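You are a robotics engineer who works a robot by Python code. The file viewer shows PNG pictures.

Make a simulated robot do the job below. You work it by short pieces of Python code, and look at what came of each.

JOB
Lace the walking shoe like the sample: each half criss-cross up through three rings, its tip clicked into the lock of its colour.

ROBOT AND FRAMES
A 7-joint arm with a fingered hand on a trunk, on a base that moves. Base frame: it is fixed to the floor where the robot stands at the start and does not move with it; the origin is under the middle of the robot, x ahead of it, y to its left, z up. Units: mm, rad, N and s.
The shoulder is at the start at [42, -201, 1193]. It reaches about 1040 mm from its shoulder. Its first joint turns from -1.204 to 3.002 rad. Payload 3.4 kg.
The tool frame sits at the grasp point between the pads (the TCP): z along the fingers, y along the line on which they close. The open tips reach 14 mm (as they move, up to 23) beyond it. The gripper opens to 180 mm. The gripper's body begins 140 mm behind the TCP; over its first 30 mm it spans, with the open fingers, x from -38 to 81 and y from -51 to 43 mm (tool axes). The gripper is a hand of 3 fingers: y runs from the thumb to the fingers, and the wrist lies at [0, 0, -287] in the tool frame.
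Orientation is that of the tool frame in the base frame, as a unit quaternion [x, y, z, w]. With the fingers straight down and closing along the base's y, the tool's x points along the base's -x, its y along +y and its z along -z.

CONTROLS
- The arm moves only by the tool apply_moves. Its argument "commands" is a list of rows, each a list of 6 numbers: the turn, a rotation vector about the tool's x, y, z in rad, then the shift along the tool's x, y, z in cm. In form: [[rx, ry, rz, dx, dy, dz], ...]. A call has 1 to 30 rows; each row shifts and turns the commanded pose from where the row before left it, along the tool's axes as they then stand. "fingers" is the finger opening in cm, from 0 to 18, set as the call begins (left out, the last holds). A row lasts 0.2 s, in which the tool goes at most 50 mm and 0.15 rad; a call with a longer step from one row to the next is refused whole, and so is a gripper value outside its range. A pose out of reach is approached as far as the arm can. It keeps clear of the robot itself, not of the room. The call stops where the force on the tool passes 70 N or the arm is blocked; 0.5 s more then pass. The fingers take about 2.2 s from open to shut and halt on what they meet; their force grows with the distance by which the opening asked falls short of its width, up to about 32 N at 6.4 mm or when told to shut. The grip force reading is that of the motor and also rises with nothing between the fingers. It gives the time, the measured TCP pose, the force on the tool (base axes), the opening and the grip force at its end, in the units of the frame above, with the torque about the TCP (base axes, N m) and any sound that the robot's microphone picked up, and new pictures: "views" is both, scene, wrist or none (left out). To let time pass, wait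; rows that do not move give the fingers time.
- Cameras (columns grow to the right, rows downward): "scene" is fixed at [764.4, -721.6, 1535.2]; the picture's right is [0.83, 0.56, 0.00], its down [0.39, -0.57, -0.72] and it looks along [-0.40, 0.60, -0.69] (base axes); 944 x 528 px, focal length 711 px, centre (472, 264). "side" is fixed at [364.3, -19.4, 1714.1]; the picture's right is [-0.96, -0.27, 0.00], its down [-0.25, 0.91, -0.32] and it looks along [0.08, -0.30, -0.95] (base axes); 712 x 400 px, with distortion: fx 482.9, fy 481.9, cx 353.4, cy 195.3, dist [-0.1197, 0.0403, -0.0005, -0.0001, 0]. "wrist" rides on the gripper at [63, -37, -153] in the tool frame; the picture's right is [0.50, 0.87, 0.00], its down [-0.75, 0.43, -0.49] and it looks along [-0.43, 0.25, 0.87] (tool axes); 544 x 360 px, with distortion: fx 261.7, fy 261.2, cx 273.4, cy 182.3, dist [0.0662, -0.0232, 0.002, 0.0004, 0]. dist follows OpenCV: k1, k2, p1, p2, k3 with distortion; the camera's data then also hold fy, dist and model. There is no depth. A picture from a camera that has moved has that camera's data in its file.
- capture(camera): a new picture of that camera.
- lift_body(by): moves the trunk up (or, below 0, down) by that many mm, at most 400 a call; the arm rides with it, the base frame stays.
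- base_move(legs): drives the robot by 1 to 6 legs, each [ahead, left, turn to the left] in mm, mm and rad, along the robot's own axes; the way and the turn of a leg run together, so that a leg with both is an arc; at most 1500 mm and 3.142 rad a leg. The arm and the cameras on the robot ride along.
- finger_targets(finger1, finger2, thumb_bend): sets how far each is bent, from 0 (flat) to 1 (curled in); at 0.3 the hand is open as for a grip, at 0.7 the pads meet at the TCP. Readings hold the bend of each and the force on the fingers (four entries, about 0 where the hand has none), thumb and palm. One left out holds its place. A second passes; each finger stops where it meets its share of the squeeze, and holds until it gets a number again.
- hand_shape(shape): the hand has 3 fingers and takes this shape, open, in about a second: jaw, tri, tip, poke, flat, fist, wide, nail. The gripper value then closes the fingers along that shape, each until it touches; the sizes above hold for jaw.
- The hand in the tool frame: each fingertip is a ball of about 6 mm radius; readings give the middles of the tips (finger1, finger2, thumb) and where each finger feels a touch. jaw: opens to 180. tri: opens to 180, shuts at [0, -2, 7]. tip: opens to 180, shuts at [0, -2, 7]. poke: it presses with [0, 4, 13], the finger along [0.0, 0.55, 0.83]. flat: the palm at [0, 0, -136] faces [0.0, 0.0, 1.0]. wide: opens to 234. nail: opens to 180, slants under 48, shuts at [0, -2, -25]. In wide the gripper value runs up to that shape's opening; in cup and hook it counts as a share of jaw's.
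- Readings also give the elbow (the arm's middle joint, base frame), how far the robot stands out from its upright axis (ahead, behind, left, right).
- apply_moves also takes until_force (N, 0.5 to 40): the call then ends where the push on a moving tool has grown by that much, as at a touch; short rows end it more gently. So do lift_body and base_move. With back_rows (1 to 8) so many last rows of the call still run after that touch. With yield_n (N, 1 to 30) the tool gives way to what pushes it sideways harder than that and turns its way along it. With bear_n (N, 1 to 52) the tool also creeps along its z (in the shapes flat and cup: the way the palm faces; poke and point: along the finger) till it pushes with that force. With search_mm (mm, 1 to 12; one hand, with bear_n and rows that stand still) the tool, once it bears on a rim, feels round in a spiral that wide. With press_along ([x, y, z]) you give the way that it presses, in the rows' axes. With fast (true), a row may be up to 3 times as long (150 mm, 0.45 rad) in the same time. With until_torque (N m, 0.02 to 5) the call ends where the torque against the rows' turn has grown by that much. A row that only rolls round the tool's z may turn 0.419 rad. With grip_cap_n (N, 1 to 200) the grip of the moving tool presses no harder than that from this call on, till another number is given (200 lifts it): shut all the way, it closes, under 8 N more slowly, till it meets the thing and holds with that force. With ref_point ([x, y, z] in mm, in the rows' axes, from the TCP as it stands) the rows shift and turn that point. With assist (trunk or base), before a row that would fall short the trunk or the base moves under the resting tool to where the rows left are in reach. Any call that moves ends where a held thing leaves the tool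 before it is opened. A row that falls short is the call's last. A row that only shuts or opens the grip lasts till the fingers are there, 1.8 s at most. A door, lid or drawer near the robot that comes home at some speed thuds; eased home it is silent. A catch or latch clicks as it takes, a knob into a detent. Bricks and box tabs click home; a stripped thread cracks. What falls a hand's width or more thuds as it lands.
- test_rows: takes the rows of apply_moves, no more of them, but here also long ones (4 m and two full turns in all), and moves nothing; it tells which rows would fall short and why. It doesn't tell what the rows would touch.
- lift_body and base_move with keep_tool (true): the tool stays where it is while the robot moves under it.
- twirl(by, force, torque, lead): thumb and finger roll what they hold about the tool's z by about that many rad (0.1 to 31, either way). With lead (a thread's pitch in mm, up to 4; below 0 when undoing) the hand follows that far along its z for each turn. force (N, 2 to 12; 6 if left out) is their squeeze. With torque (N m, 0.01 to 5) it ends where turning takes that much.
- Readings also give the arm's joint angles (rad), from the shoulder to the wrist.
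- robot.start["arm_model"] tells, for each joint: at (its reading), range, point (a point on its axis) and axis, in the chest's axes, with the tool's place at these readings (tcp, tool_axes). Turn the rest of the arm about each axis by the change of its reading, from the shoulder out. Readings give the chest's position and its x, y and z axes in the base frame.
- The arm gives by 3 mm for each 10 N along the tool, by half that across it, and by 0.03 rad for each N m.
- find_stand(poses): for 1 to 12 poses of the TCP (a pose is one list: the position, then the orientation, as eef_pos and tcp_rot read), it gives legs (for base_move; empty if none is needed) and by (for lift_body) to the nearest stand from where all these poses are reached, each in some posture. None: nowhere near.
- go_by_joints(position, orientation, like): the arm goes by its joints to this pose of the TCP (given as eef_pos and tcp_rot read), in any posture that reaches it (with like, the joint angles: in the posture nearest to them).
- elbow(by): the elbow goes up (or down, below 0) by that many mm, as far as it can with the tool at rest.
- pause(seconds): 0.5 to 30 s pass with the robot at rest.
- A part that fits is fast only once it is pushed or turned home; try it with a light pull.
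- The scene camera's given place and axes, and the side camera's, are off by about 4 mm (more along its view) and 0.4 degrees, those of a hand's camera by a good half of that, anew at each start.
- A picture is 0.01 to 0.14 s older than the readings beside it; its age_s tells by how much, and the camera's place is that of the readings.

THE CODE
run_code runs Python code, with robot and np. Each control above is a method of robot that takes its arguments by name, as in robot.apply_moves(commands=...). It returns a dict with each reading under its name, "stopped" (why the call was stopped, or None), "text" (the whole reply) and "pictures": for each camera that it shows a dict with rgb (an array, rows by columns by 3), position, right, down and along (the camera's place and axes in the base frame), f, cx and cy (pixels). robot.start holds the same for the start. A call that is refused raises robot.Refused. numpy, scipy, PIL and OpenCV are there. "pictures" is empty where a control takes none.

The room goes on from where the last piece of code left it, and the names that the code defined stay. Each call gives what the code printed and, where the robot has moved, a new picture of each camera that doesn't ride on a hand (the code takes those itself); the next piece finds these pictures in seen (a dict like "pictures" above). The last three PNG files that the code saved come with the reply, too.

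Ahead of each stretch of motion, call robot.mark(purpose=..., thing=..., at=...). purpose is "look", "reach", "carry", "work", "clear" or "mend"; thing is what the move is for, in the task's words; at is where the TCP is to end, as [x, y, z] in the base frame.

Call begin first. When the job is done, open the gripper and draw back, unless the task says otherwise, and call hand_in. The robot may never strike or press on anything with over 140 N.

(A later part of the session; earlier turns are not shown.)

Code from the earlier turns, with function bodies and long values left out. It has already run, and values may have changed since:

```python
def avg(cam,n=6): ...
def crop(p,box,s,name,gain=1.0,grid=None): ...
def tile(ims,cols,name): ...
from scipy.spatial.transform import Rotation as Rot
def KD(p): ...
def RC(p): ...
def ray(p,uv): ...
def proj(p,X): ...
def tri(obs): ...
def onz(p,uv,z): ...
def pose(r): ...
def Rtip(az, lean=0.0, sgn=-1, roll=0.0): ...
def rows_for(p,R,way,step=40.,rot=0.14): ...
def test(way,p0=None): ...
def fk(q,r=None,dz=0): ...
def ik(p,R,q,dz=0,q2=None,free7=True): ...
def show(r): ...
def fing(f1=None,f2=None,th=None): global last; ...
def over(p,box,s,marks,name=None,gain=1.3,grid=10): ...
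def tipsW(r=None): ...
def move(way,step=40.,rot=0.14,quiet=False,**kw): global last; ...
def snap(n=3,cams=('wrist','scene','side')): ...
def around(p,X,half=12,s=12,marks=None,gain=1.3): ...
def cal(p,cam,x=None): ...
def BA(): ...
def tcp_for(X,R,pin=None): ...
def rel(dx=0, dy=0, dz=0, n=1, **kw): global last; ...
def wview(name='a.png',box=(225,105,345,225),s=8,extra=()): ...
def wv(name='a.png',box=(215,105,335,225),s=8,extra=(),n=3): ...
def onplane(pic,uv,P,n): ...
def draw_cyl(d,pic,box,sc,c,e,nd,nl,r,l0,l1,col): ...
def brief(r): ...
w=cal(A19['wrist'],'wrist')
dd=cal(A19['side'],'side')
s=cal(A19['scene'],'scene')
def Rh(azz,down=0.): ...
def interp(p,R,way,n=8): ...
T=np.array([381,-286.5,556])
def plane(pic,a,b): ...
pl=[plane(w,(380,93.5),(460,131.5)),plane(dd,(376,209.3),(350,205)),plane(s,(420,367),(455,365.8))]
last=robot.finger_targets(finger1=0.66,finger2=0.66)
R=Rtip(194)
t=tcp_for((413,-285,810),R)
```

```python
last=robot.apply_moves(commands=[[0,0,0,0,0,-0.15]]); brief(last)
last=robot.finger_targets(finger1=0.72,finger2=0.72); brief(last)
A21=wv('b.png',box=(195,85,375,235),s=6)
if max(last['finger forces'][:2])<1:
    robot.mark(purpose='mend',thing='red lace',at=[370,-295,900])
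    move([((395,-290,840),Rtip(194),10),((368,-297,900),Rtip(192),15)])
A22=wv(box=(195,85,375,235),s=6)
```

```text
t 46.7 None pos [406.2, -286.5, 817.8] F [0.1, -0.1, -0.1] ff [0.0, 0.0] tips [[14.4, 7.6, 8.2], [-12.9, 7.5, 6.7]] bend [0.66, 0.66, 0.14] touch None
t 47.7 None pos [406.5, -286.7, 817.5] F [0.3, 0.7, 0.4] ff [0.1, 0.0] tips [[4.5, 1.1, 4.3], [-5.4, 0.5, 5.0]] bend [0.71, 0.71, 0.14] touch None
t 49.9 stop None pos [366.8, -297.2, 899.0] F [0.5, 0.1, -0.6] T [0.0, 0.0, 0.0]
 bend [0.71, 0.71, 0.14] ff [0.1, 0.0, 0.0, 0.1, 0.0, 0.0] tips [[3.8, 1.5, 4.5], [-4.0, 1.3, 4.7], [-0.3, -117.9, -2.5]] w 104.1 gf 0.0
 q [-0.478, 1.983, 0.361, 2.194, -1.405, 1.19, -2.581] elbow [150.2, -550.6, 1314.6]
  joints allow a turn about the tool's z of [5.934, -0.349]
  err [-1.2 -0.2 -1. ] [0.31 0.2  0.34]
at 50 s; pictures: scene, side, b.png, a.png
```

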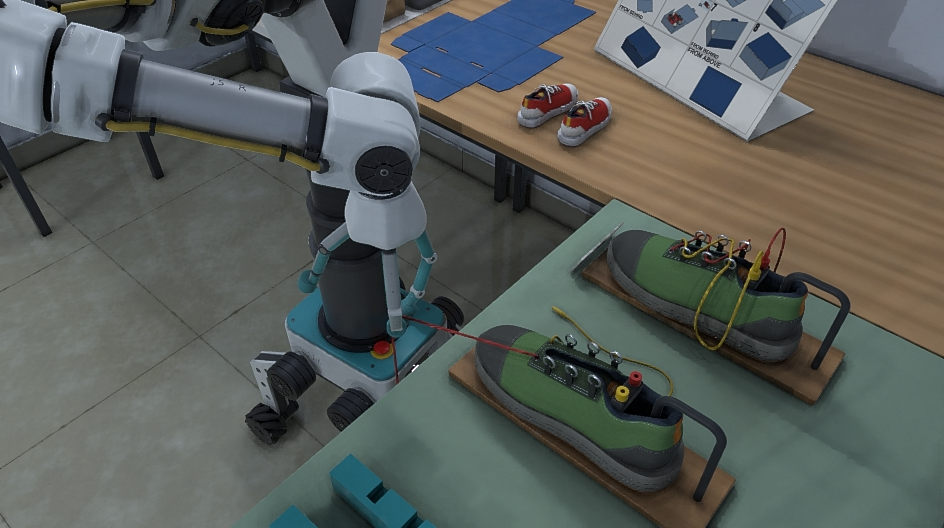

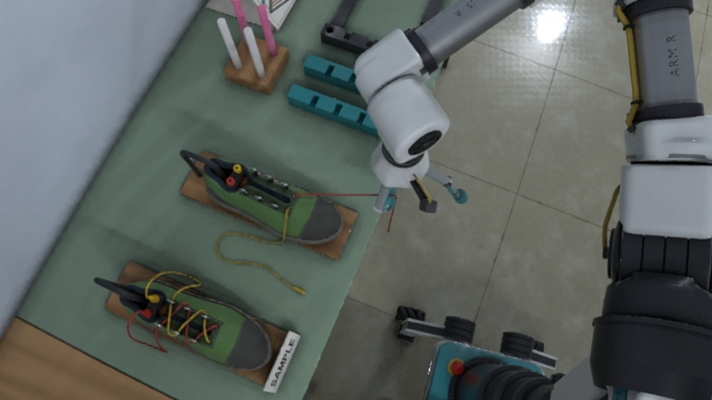

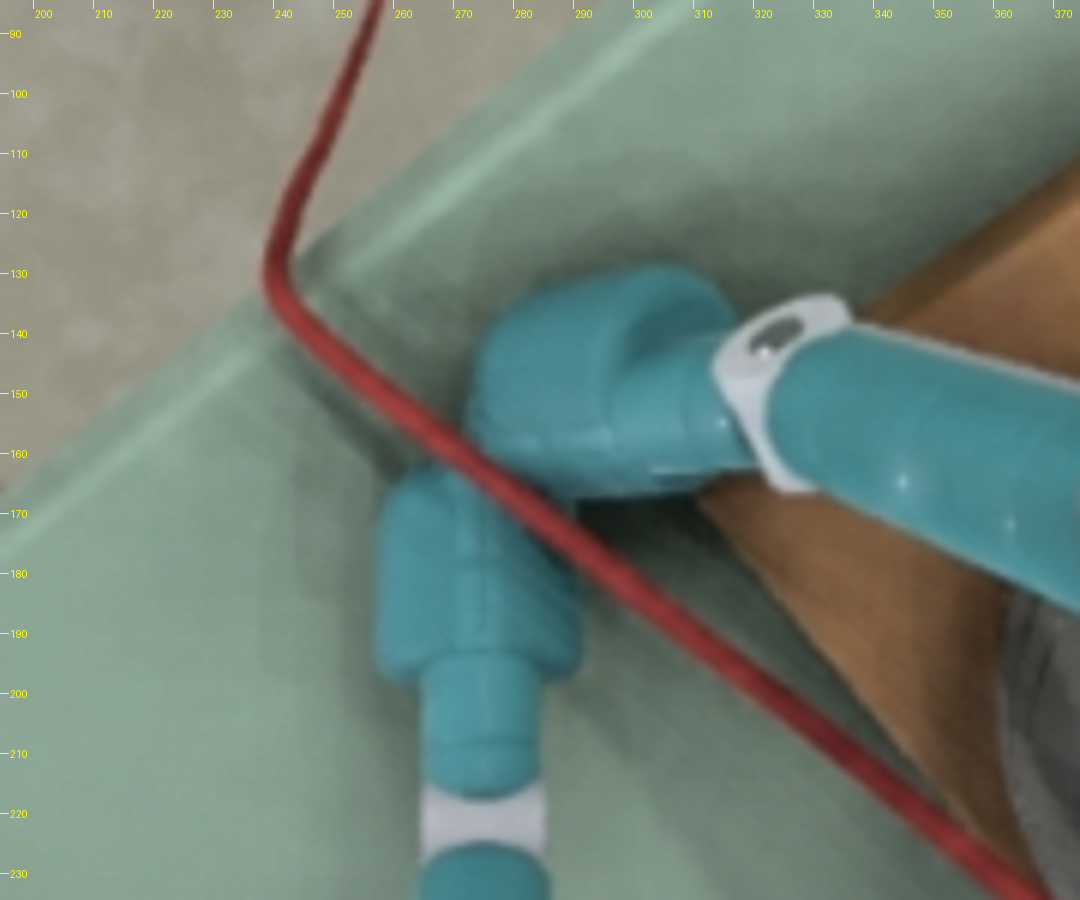

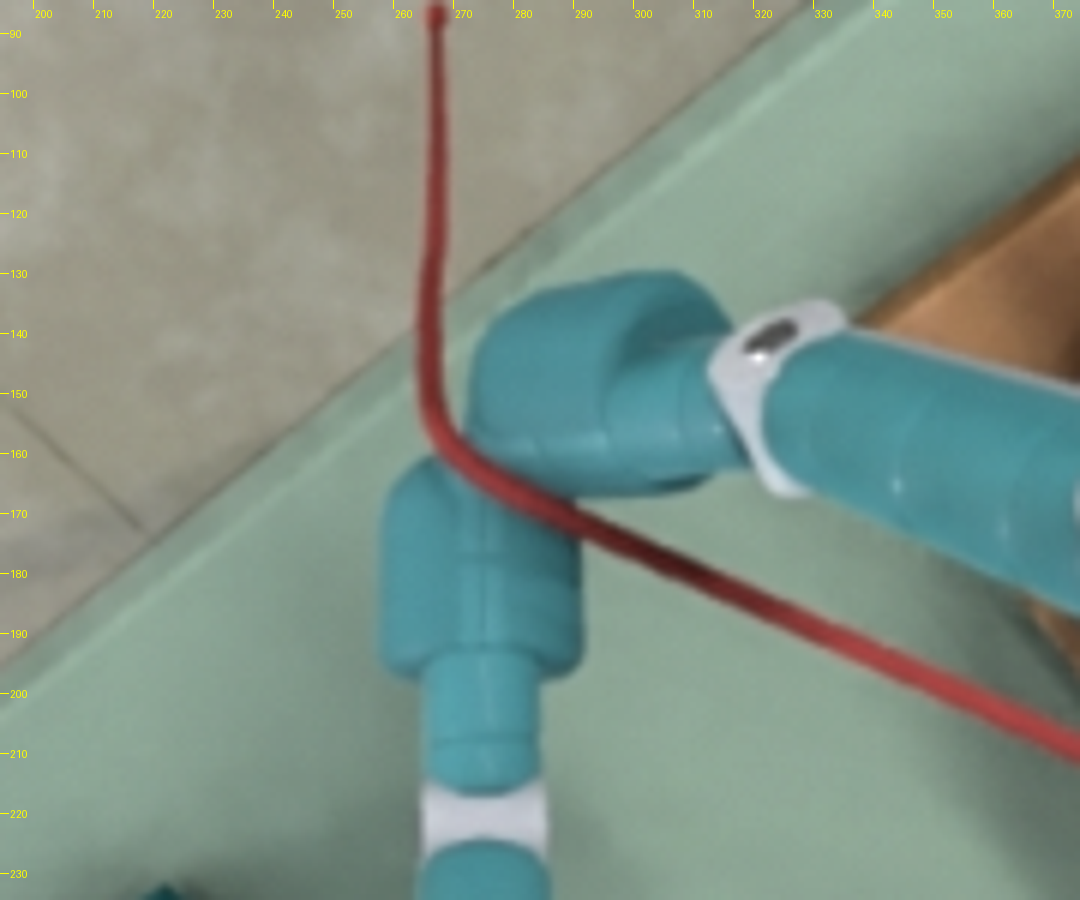

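```python
robot.mark(purpose='mend',thing='red lace',at=[440,-372,1060])
move([((362,-320,1045),Rtip(190),15)])
A23=snap()
move([((400,-350,1068),Rtip(185),12),((440,-372,1072),Rtip(180),12)])
last=robot.pause(seconds=0.5)
A24=wv(box=(195,45,375,235),s=5)
crop(A24['scene'],(330,150,570,470),3.5,'b.png',1.4,20)
```

```text
t 52.7 stop None pos [361.7, -319.4, 1044.7] F [0.7, -0.4, 0.4] T [-0.03, 0.01, 0.01]
 bend [0.71, 0.71, 0.14] ff [0.0, 0.0, 0.1, 0.0, 0.0, 0.1] tips [[3.8, 1.5, 4.5], [-4.0, 1.3, 4.7], [-0.3, -117.9, -2.5]] w 104.1 gf 0.1
 q [-0.143, 1.923, 0.429, 2.117, -1.182, 1.56, -2.662] elbow [101.3, -558.8, 1327.3]
  joints allow a turn about the tool's z of [6.109, -0.349]
  err [-0.3  0.6 -0.3] [-0.26  0.22  0.23]
t 56.4 stop None pos [439.8, -372.3, 1072.8] F [0.2, -0.3, 0.5] T [0.03, 0.01, -0.02]
 bend [0.71, 0.71, 0.14] ff [0.0, 0.0, 0.0, 0.1, 0.0, 0.0] tips [[3.8, 1.5, 4.5], [-4.0, 1.3, 4.7], [-0.3, -117.9, -2.5]] w 104.1 gf 0.0
 q [-0.241, 2.03, 0.435, 1.81, -1.131, 1.548, -2.731] elbow [125.3, -540.0, 1356.6]
  joints allow a turn about the tool's z of [6.109, -0.175]
  err [-0.2 -0.3  0.8] [ 0.24 -0.08 -0.32]
at 59 s; pictures: scene, side, a.png, b.png
```

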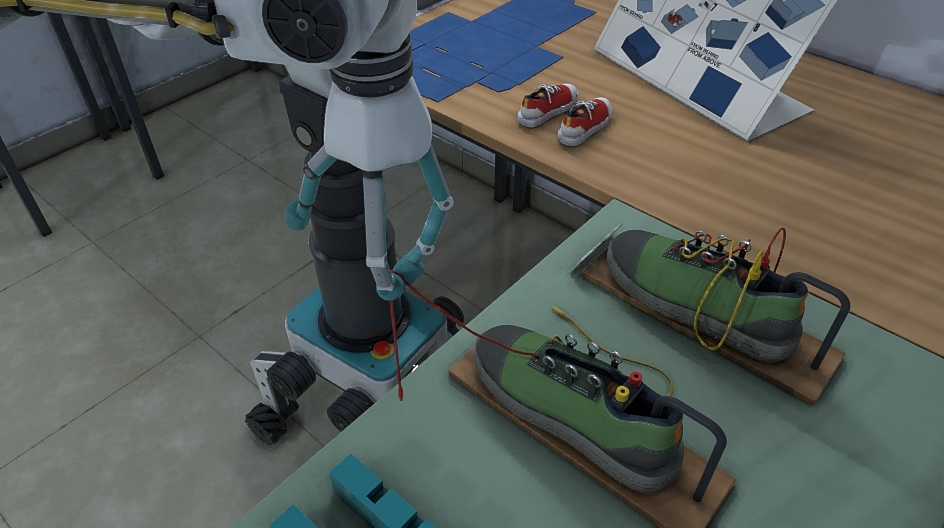

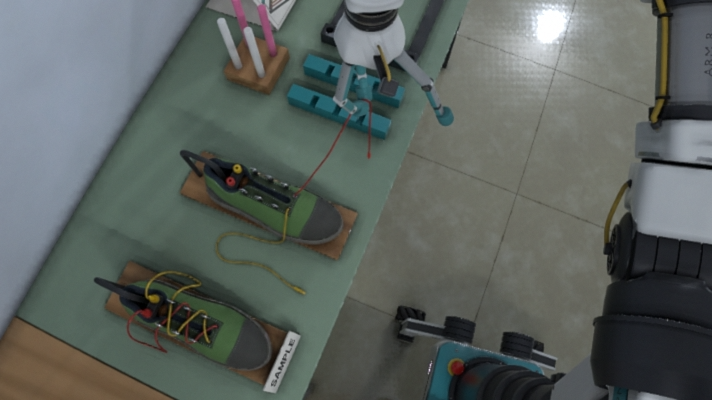

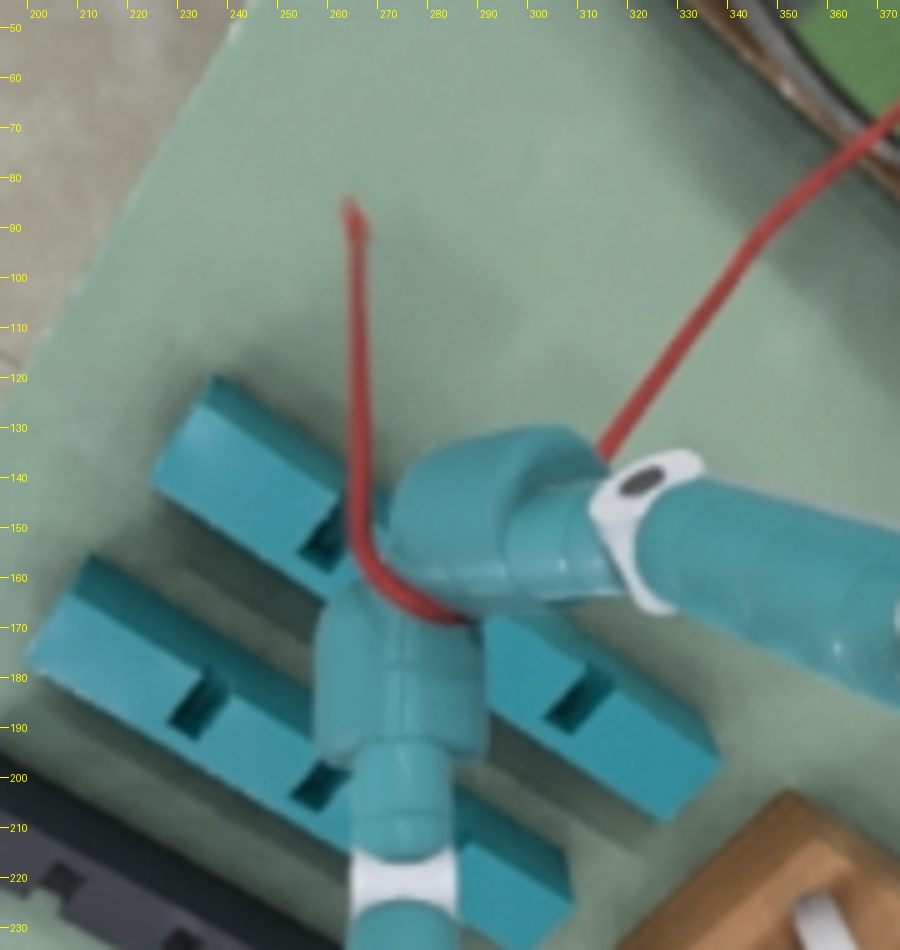

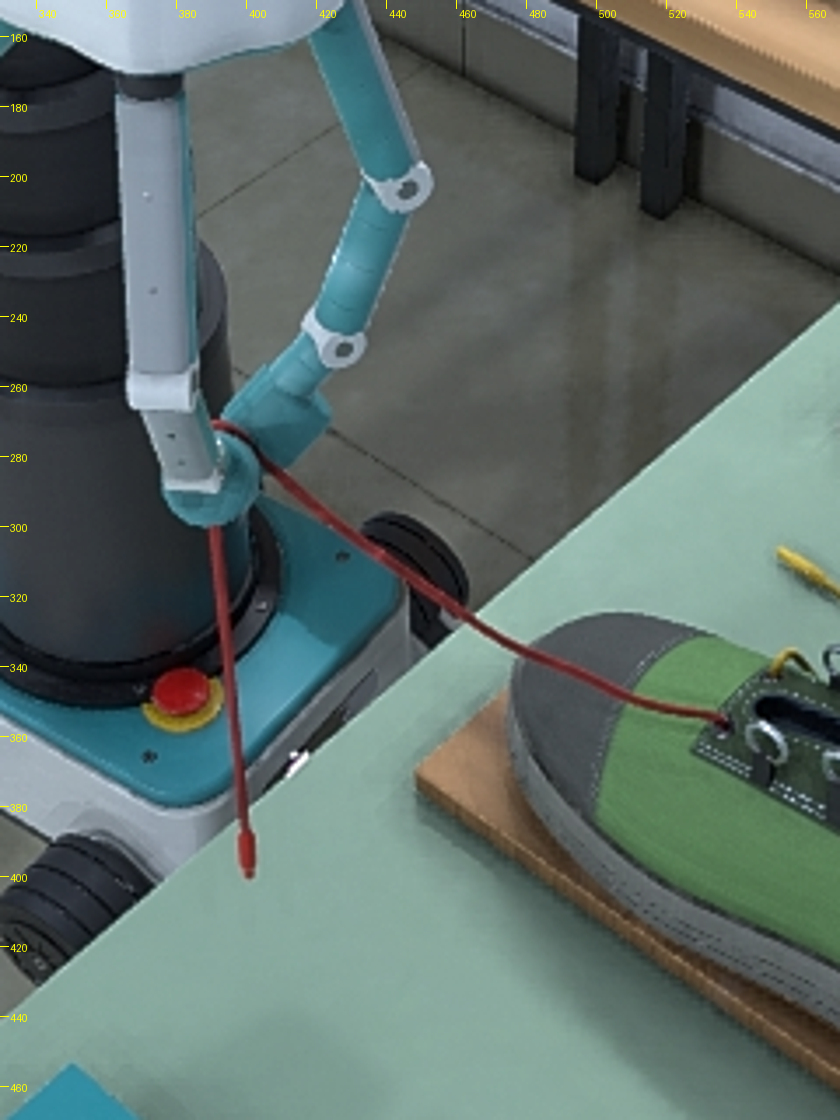

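```python
def cams(a): return cal(a['wrist'],'wrist'),cal(a['scene'],'scene'),cal(a['side'],'side')
w,s,dd=cams(A24)
X,r=tri([(w,(264.3,85)),(s,(400.5,400)),(dd,(369,157.5))]); print(X,r)
p,R=pose(last); h=X[2]-800
zt=p[2]-h   # TCP height at which the nose touches
print(zt)
robot.mark(purpose='mend',thing='red lace',at=[560,-372,870])
move([((452,-372,zt+6),Rtip(180),12),((475,-372,zt-10),Rtip(180),6),((500,-372,zt-30),Rtip(180),8),((545,-372,zt-75),Rtip(180),15),((575,-372,880),Rtip(180),15)])
A25=wv(box=(95,45,375,235),s=4)
```

```text
[ 426.42 -369.68  857.73] [array([1.99, 3.35]), array([-1.57, -0.89]), array([0.82, 1.82])]
1015.0688811626254
t 64.7 stop None pos [576.0, -371.6, 879.3] F [0.6, 0.1, 0.6] T [0.02, 0.03, 0.01]
 bend [0.71, 0.71, 0.14] ff [0.0, 0.1, 0.0, 0.0, 0.1, 0.0] tips [[3.8, 1.5, 4.5], [-4.0, 1.3, 4.7], [-0.3, -117.9, -2.5]] w 104.1 gf 0.1
 q [-0.876, 2.276, 0.496, 1.464, -1.07, 1.089, -2.878] elbow [272.0, -484.3, 1323.7]
  joints allow a turn about the tool's z of [6.109, -0.175]
  err [ 1.   0.4 -0.7] [ 0.24 -0.08 -0.32]
at 65 s; pictures: scene, side, a.png
```

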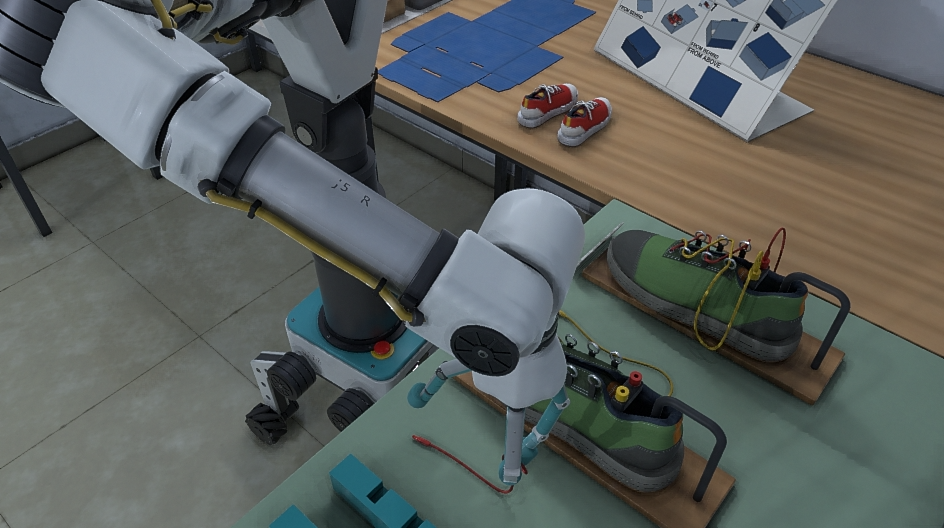

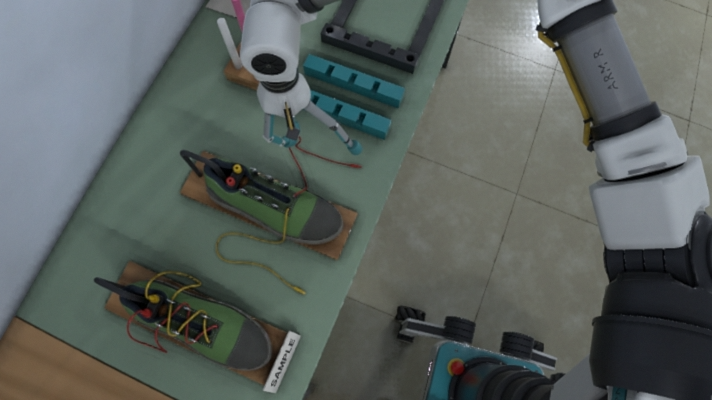

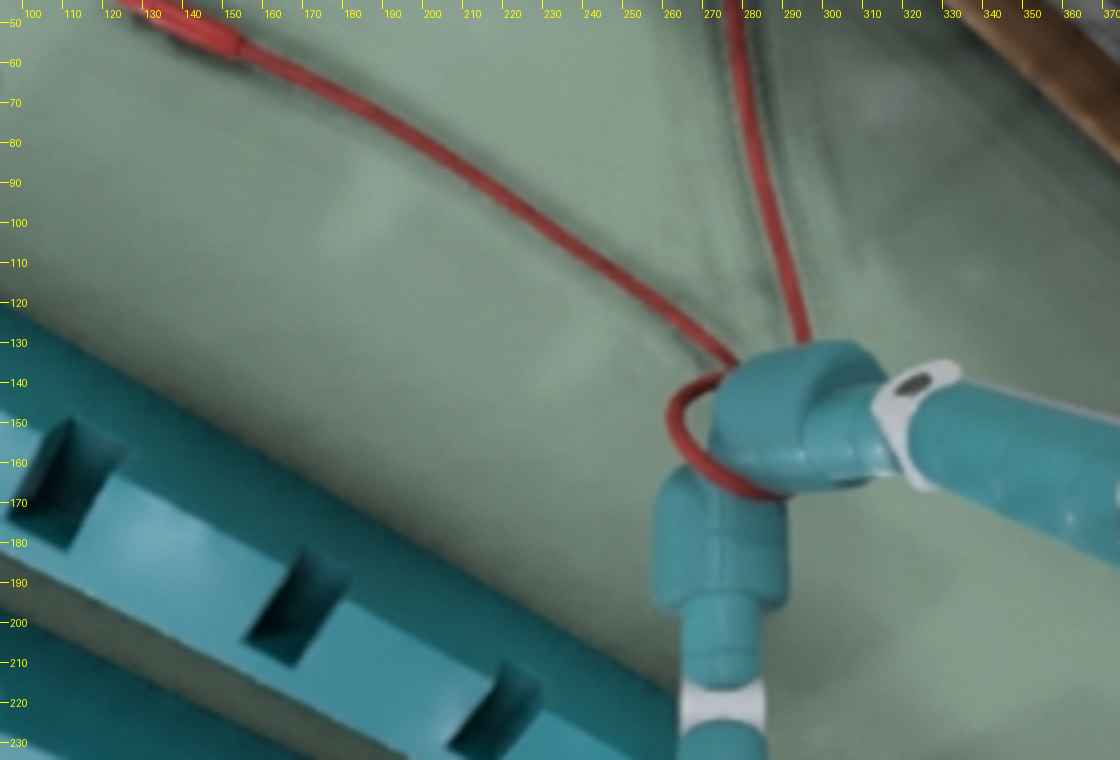

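```python
robot.mark(purpose='clear',thing='red lace',at=[576,-372,879])
last=robot.finger_targets(finger1=0.66,finger2=0.66); brief(last)
A26=wv(box=(95,15,375,235),s=4)
```

```text
t 65.6 None pos [575.9, -371.6, 879.2] F [-0.4, -0.2, 0.3] ff [0.0, 0.0] tips [[13.3, 7.1, 6.7], [-13.9, 7.9, 7.3]] bend [0.66, 0.66, 0.14] touch None
at 66 s; pictures: scene, side, a.png
```

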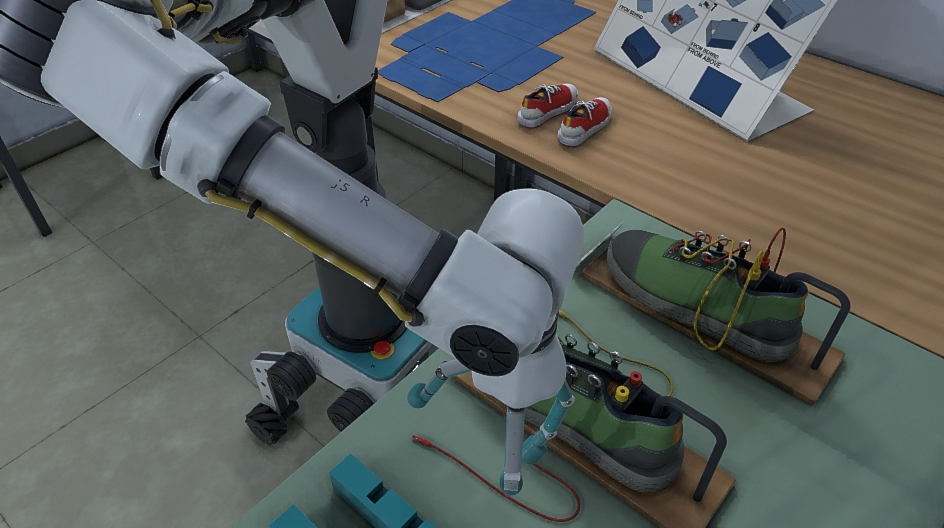

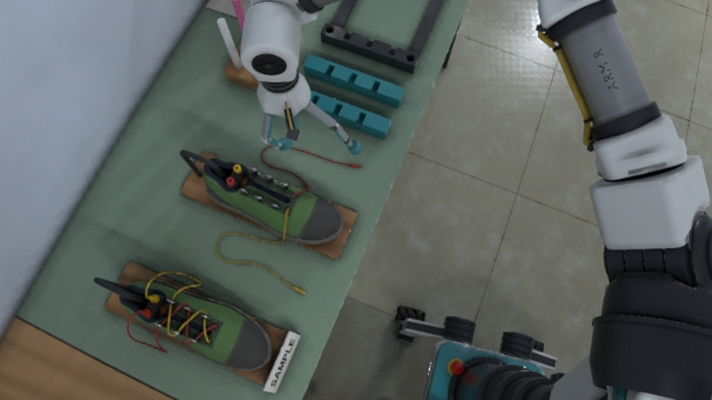

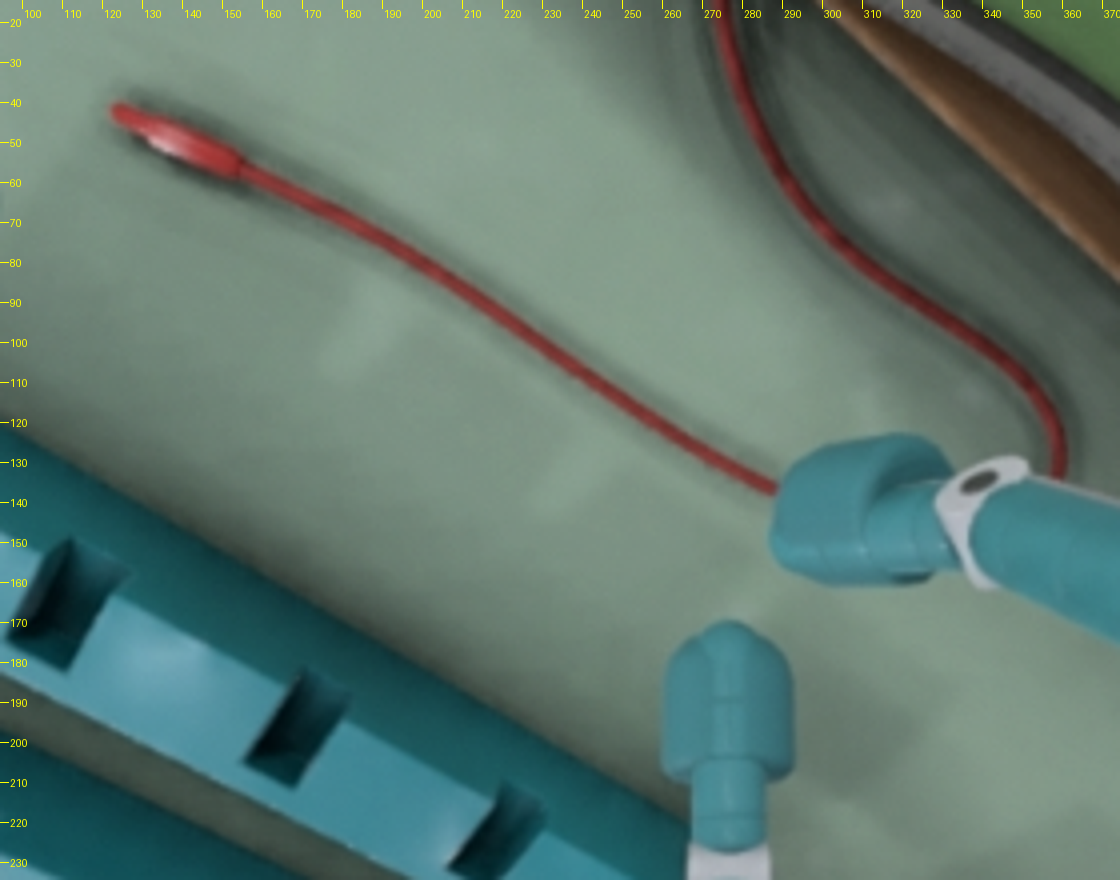

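```python
w,s,dd=cams(A26)
a=onz(w,(122,41.5),803); b=onz(w,(155.5,56.5),803); print(a,b,np.linalg.norm(a-b))
print(onz(s,(412,436.5),803))
d=(a-b)/np.linalg.norm(a-b); az=np.degrees(np.arctan2(d[1],d[0]))%360; print(az)
def Rf(az,pitch=0.,roll=0.):
    # tool +y (the lace tip) points to azimuth az, 'pitch' degrees nose-down; roll about the horizontal tip direction
    return Rtip(az,lean=-pitch,sgn=1,roll=roll)
PIN=np.array([0,4.2,12.])
g=a-19*d; R=Rf(az); t=tcp_for(g,R); print(t)
robot.mark(purpose='reach',thing='red lace tip',at=[float(t[0]),float(t[1]),816])
move([((545,-375,945),Rtip(155)),((505,-375,950),Rtip(90)),((475,-373,900),Rtip(25)),((t[0],t[1],850),R),((t[0],t[1],822),R,14)],step=35)
A27=wv()
```

```text
[ 442.66 -372.34  803.  ] [ 467.25 -369.63  803.  ] 24.743590557011444
[ 444.94 -374.51  803.  ]
186.2805691747769
[ 465.72 -369.8   815.  ]
t 71.6 stop None pos [465.1, -370.5, 822.3] F [-0.6, 0.1, -0.6] T [-0.04, -0.04, -0.01]
 bend [0.66, 0.66, 0.14] ff [0.0, 0.0, 0.0, 0.1, 0.0, 0.0] tips [[13.3, 7.1, 6.7], [-13.9, 7.9, 7.3], [-0.3, -117.9, -2.5]] w 111.6 gf 0.0
 q [-0.648, 2.358, 0.01, 1.827, -1.005, 0.703, 0.19] elbow [242.4, -471.0, 1375.7]
  joints allow a turn about the tool's z of [3.142, -3.316]
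  err [-0.62 -0.7   0.3 ] [-0.1  0.4  0.2]
at 72 s; pictures: scene, side, a.png
```

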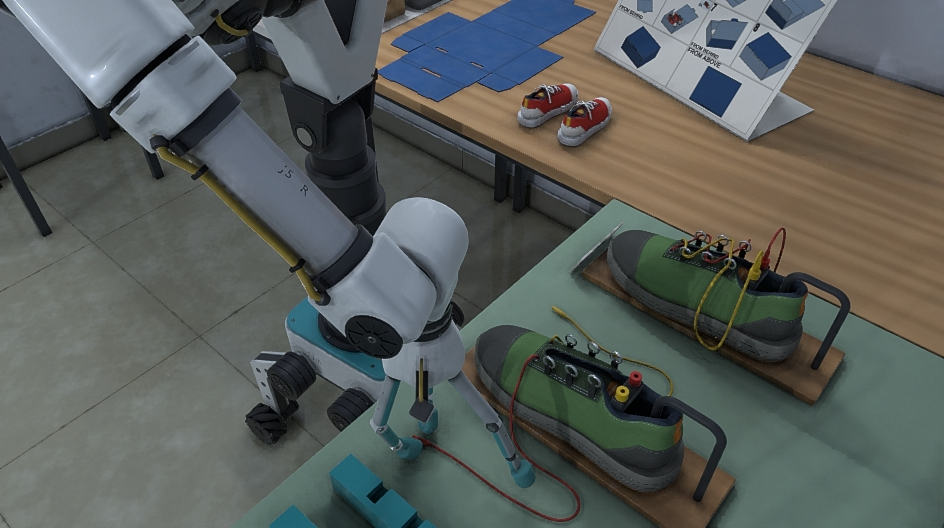

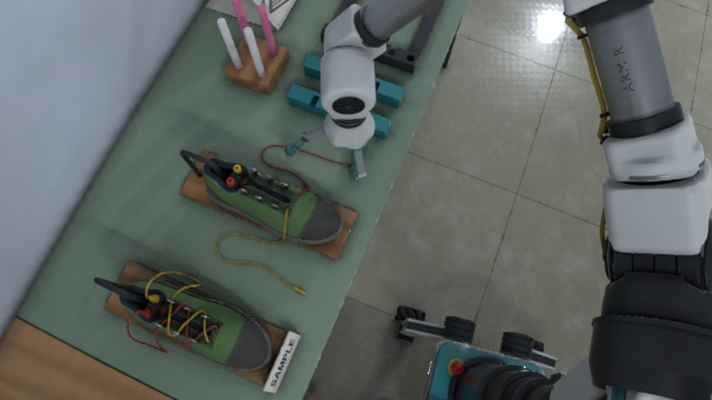

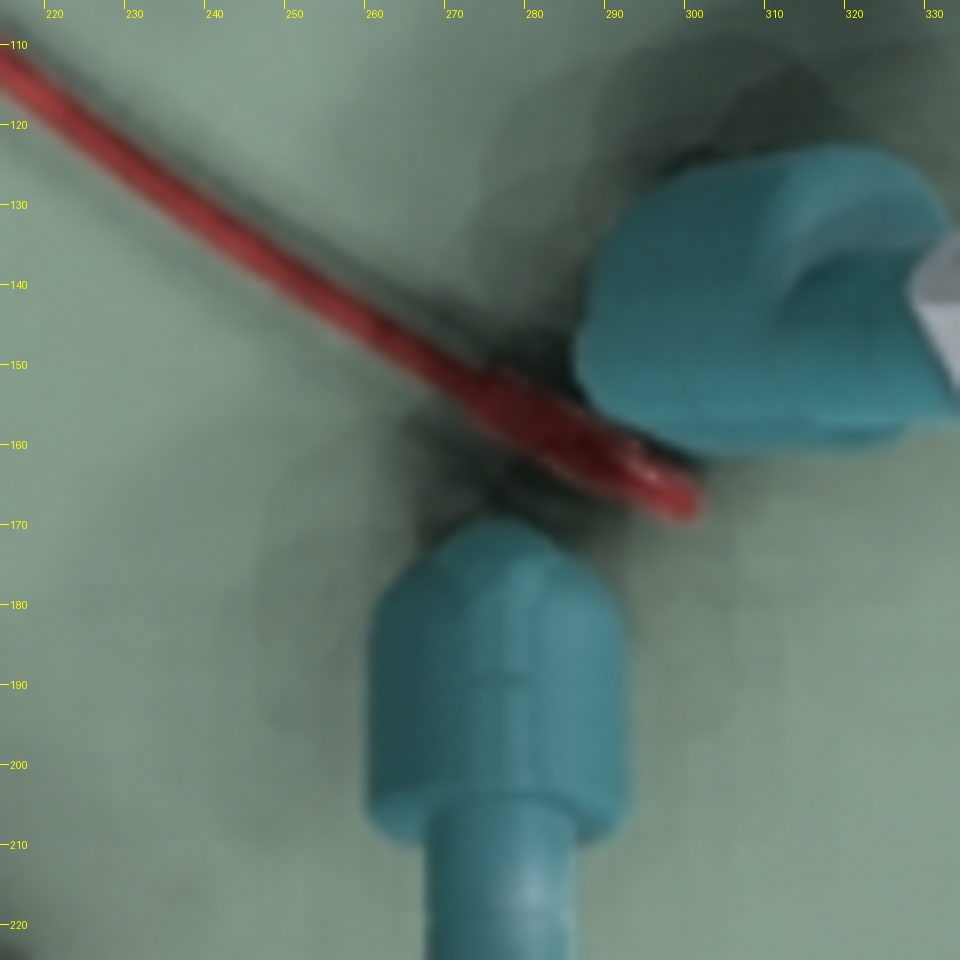

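```python
def intool(a,uv,z=803.):
    w=cal(a['wrist'],'wrist'); p,R=pose(a['r']); return R.T@(onz(w,uv,z)-p)
tl=intool(A27,(273.3,153)); tp=intool(A27,(302.2,168.7)); print(tl,tp)
d=(tp-tl)/np.linalg.norm(tp-tl); g=tp-19*d; print(g)
dx,dy=g[0],g[1]-4.2
last=robot.apply_moves(commands=[[0,0,0,dx/10,dy/10,0.4]]+[[0,0,0,0,0,0.05]]*10+[[0,0,0,0,0,-0.07]],until_force=1.0,back_rows=1); brief(last)
A28=wv()
```

```text
[-0.64 -0.28 19.3 ] [-0.96 24.52 19.47]
[-0.72  5.52 19.34]
t 74.7 stopped in row 12: the force on the tool changed by as much as was asked; the commanded pose now lies on the row's line, as far along as the tool got pos [464.4, -370.8, 815.8] F [-0.8, -0.3, 2.3] ff [0.1, 2.9] tips [[13.6, 7.8, 7.9], [-12.4, 7.8, 8.1]] bend [0.66, 0.66, 0.14] touch [None, [-13.9, 5.7, 14.9], None]
at 75 s; pictures: scene, side, a.png
```

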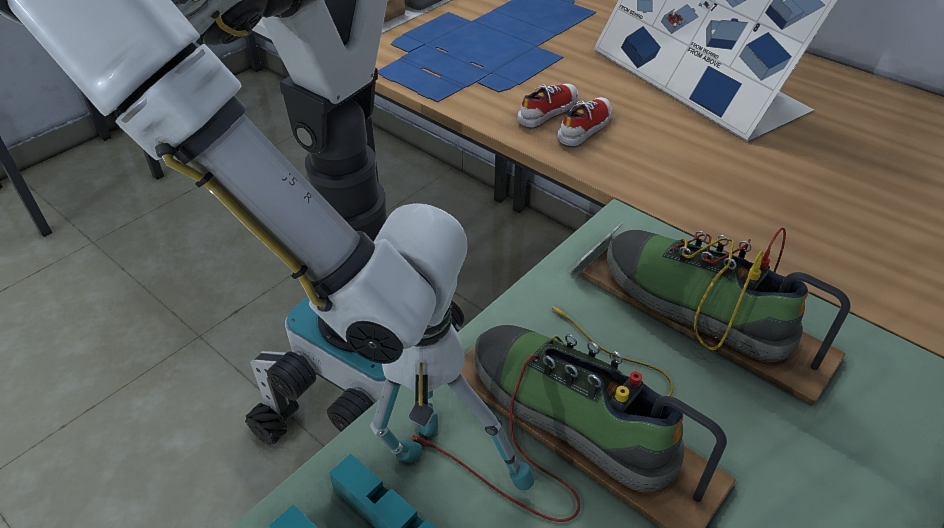

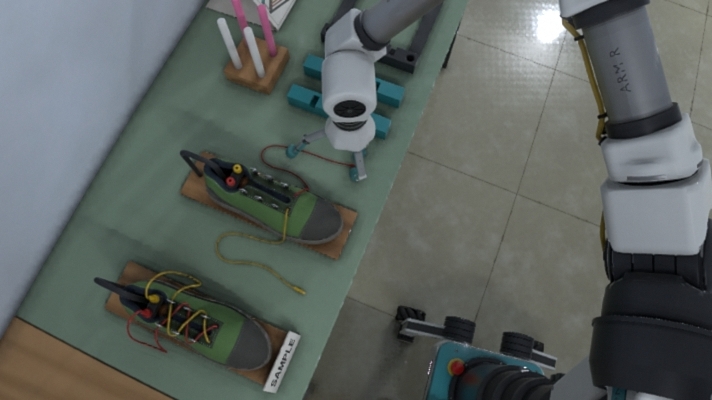

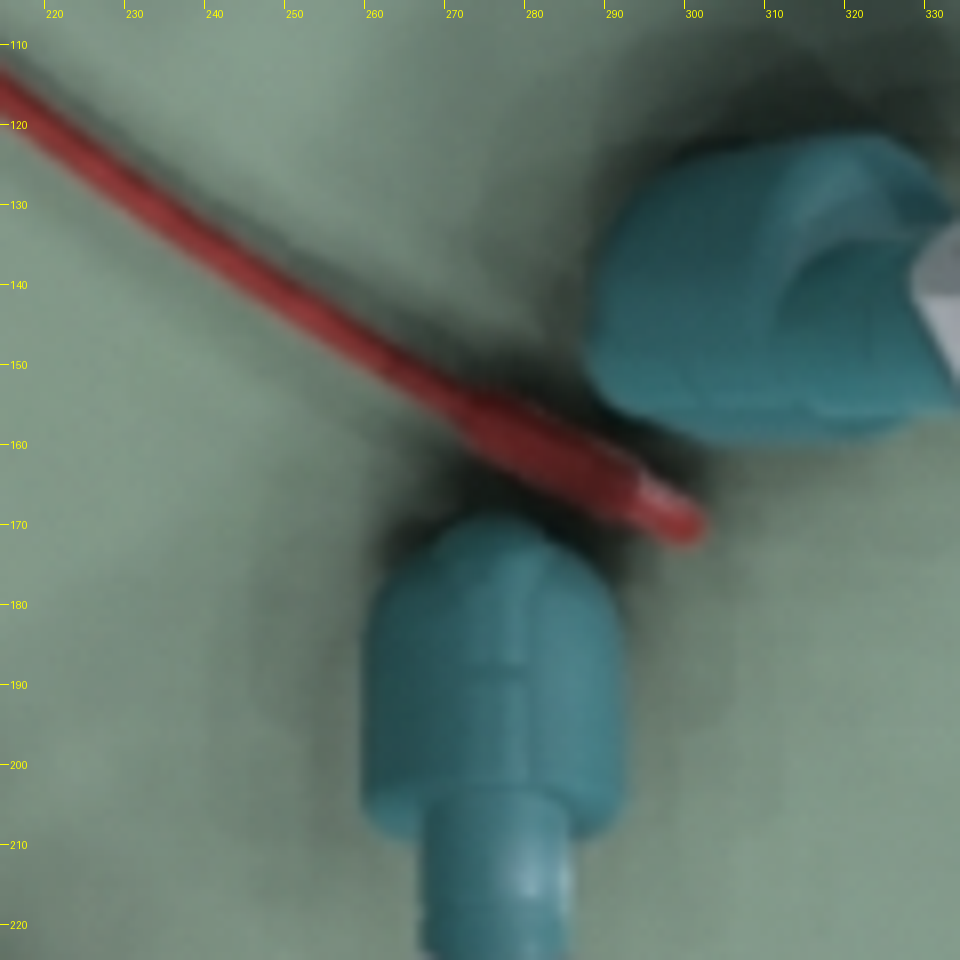

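```python
for i in range(4):
    last=robot.apply_moves(commands=[[0,0,0,0,0,-0.06 if i==0 else -0.04]]); brief(last)
    if max(last['finger forces'][:2])<0.25: break
print(intool(A28,(271.8,155.3)),intool(A28,(302.7,171.7)))
last=robot.finger_targets(finger1=0.725,finger2=0.725); brief(last)
A29=wv()
```

```text
t 75.5 None pos [464.1, -370.4, 815.3] F [0.1, -0.1, 0.5] ff [0.0, 0.0] tips [[12.1, 8.7, 5.7], [-14.1, 8.0, 7.6]] bend [0.67, 0.66, 0.14] touch None
[-1.14 -1.21 12.79] [-1.25 24.3  12.97]
t 76.6 None pos [464.2, -370.4, 815.5] F [0.4, -0.8, 1.2] ff [13.1, 13.3] tips [[4.5, -0.2, 4.6], [-4.4, 1.1, 6.3]] bend [0.71, 0.71, 0.14] touch [[1.9, 2.4, 11.6], [-2.6, 3.4, 12.0], None]
at 77 s; pictures: scene, side, a.png
```

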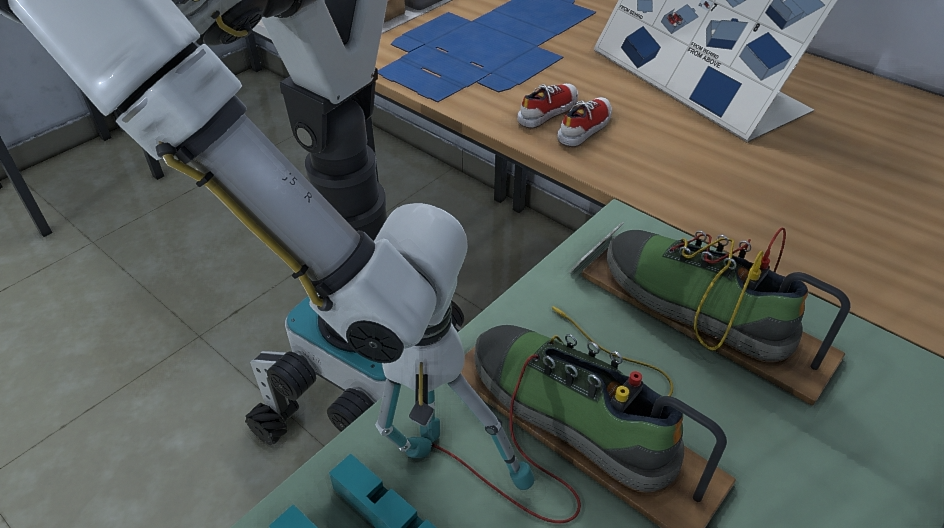

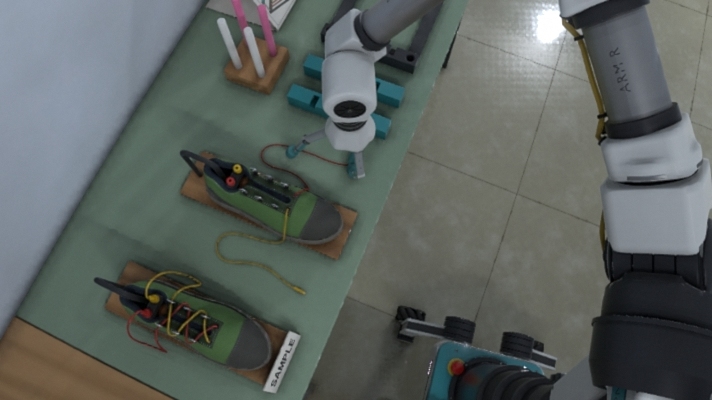

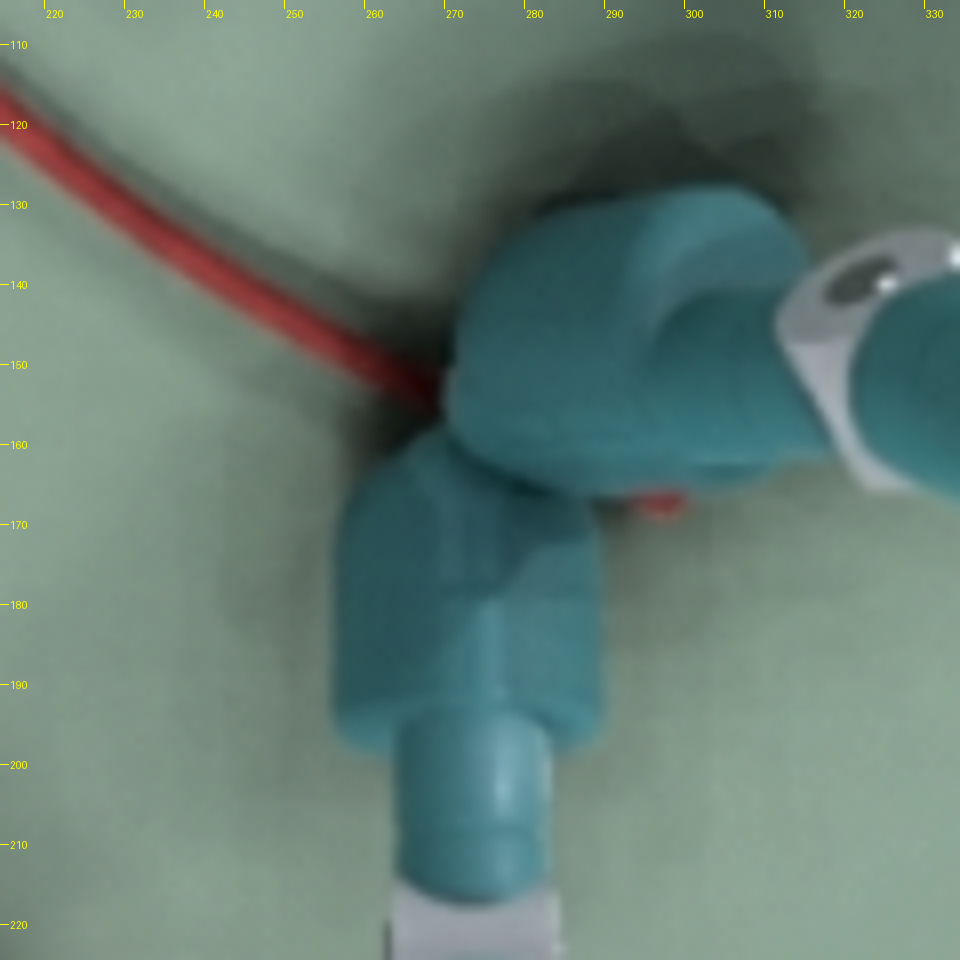

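```python
robot.mark(purpose='carry',thing='red lace tip',at=[464,-370,845])
last=robot.apply_moves(commands=[[0,0,0,0,0,-0.3],[0,0,0,0,0,-0.5],[0,0,0,0,0,-0.7],[0,0,0,0,0,-0.8],[0,0,0,0,0,-0.7]]); brief(last)
A30=wv()
w,s,dd=cams(A30)
c=tipsW()[0]
tile([around(s,c,32,12,[(x,6) for x in tipsW()],1.7),around(dd,c,24,16,[(x,6) for x in tipsW()],1.5)],2,'b.png')
```

```text
t 78.1 None pos [464.5, -369.4, 844.2] F [0.4, -0.5, 0.0] ff [13.3, 14.4] tips [[5.3, -0.2, 5.4], [-4.6, 2.9, 6.6]] bend [0.71, 0.71, 0.14] touch [[4.0, 2.2, 12.7], [-3.6, 3.1, 12.2], None]
at 78 s; pictures: scene, side, a.png, b.png
```

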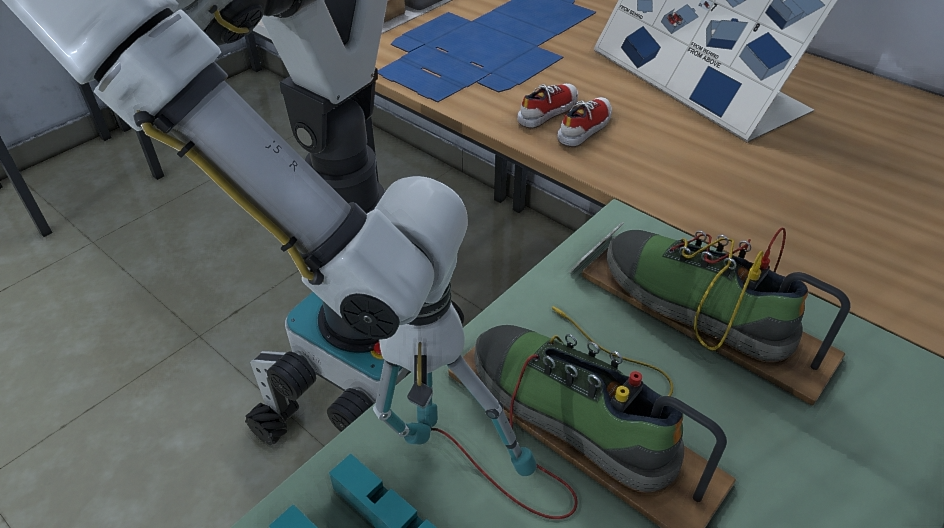

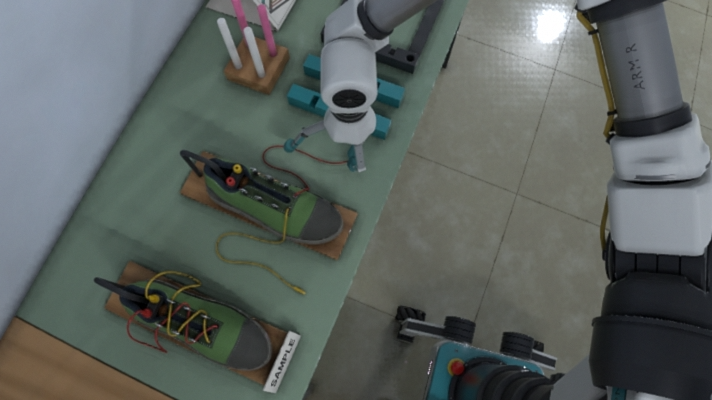

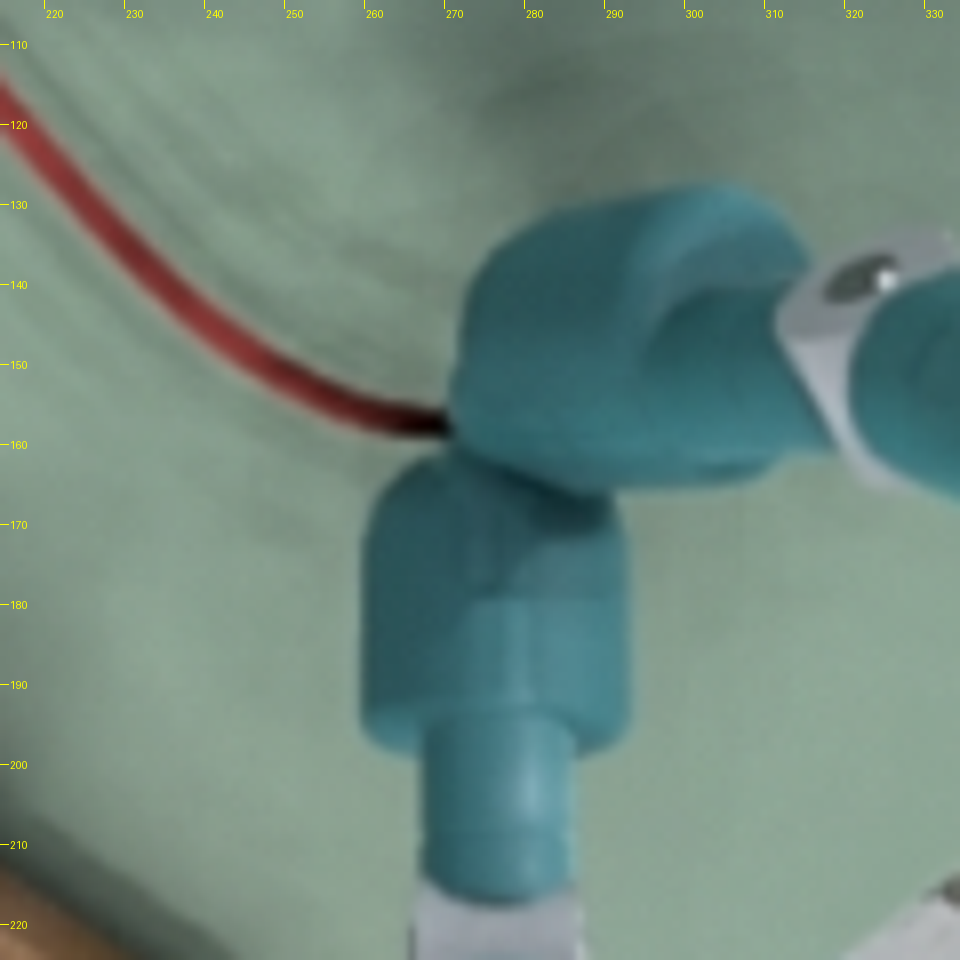

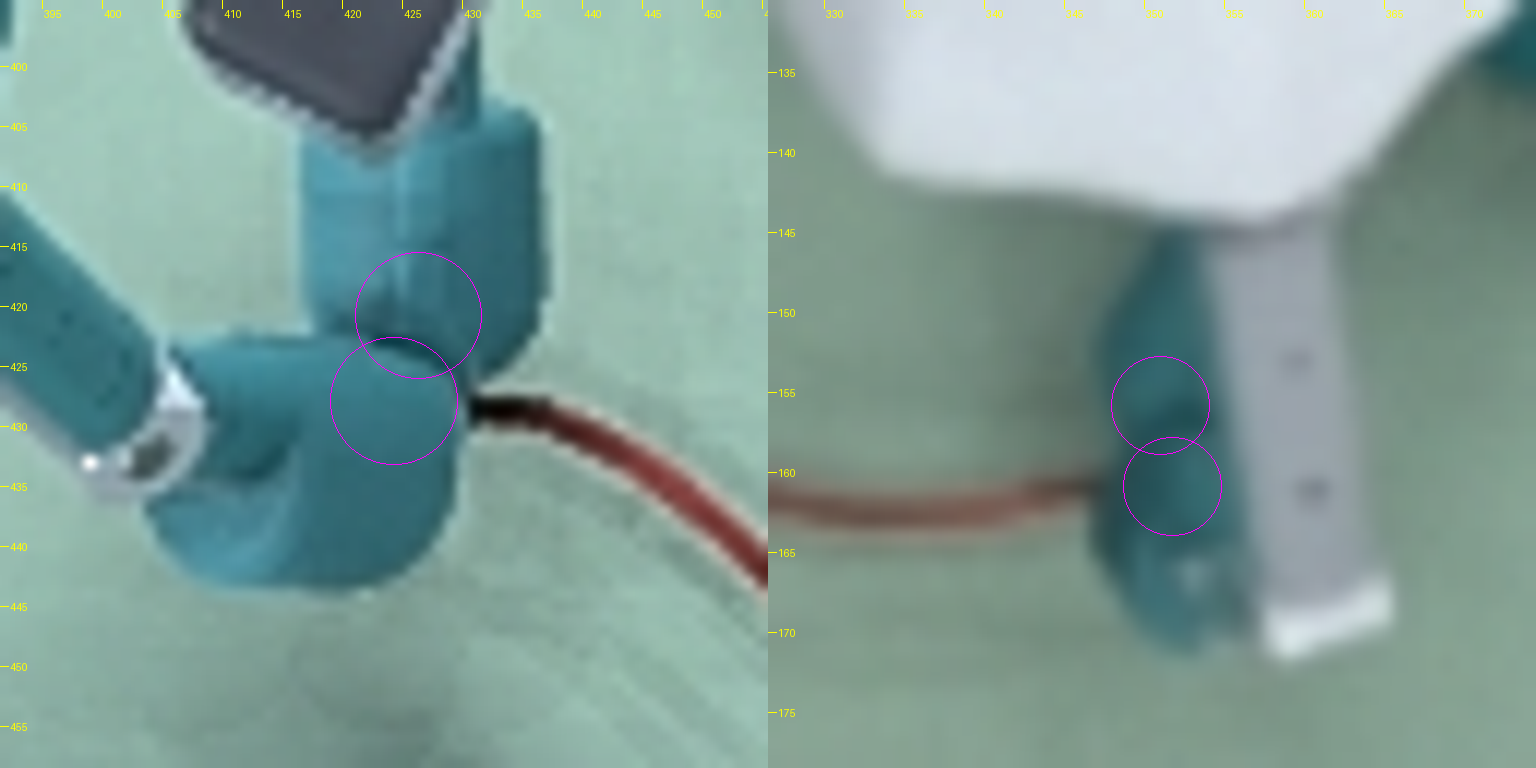

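```python
last=robot.finger_targets(finger1=0.716,finger2=0.716); brief(last); print(last['gripper_force'])
A31=wv()
w,s,dd=cams(A31)
c=tipsW()[0]
tile([around(s,c,32,12,[(x,6) for x in tipsW()],1.7),around(dd,c,24,16,[(x,6) for x in tipsW()],1.5)],2,'b.png')
```

```text
t 79.2 None pos [464.5, -369.7, 844.4] F [0.2, -0.3, 0.1] ff [0.0, 0.0] tips [[3.5, 5.9, 5.6], [-1.7, -3.1, 3.9]] bend [0.7, 0.72, 0.14] touch None
0.1
at 79 s; pictures: scene, side, a.png, b.png
```

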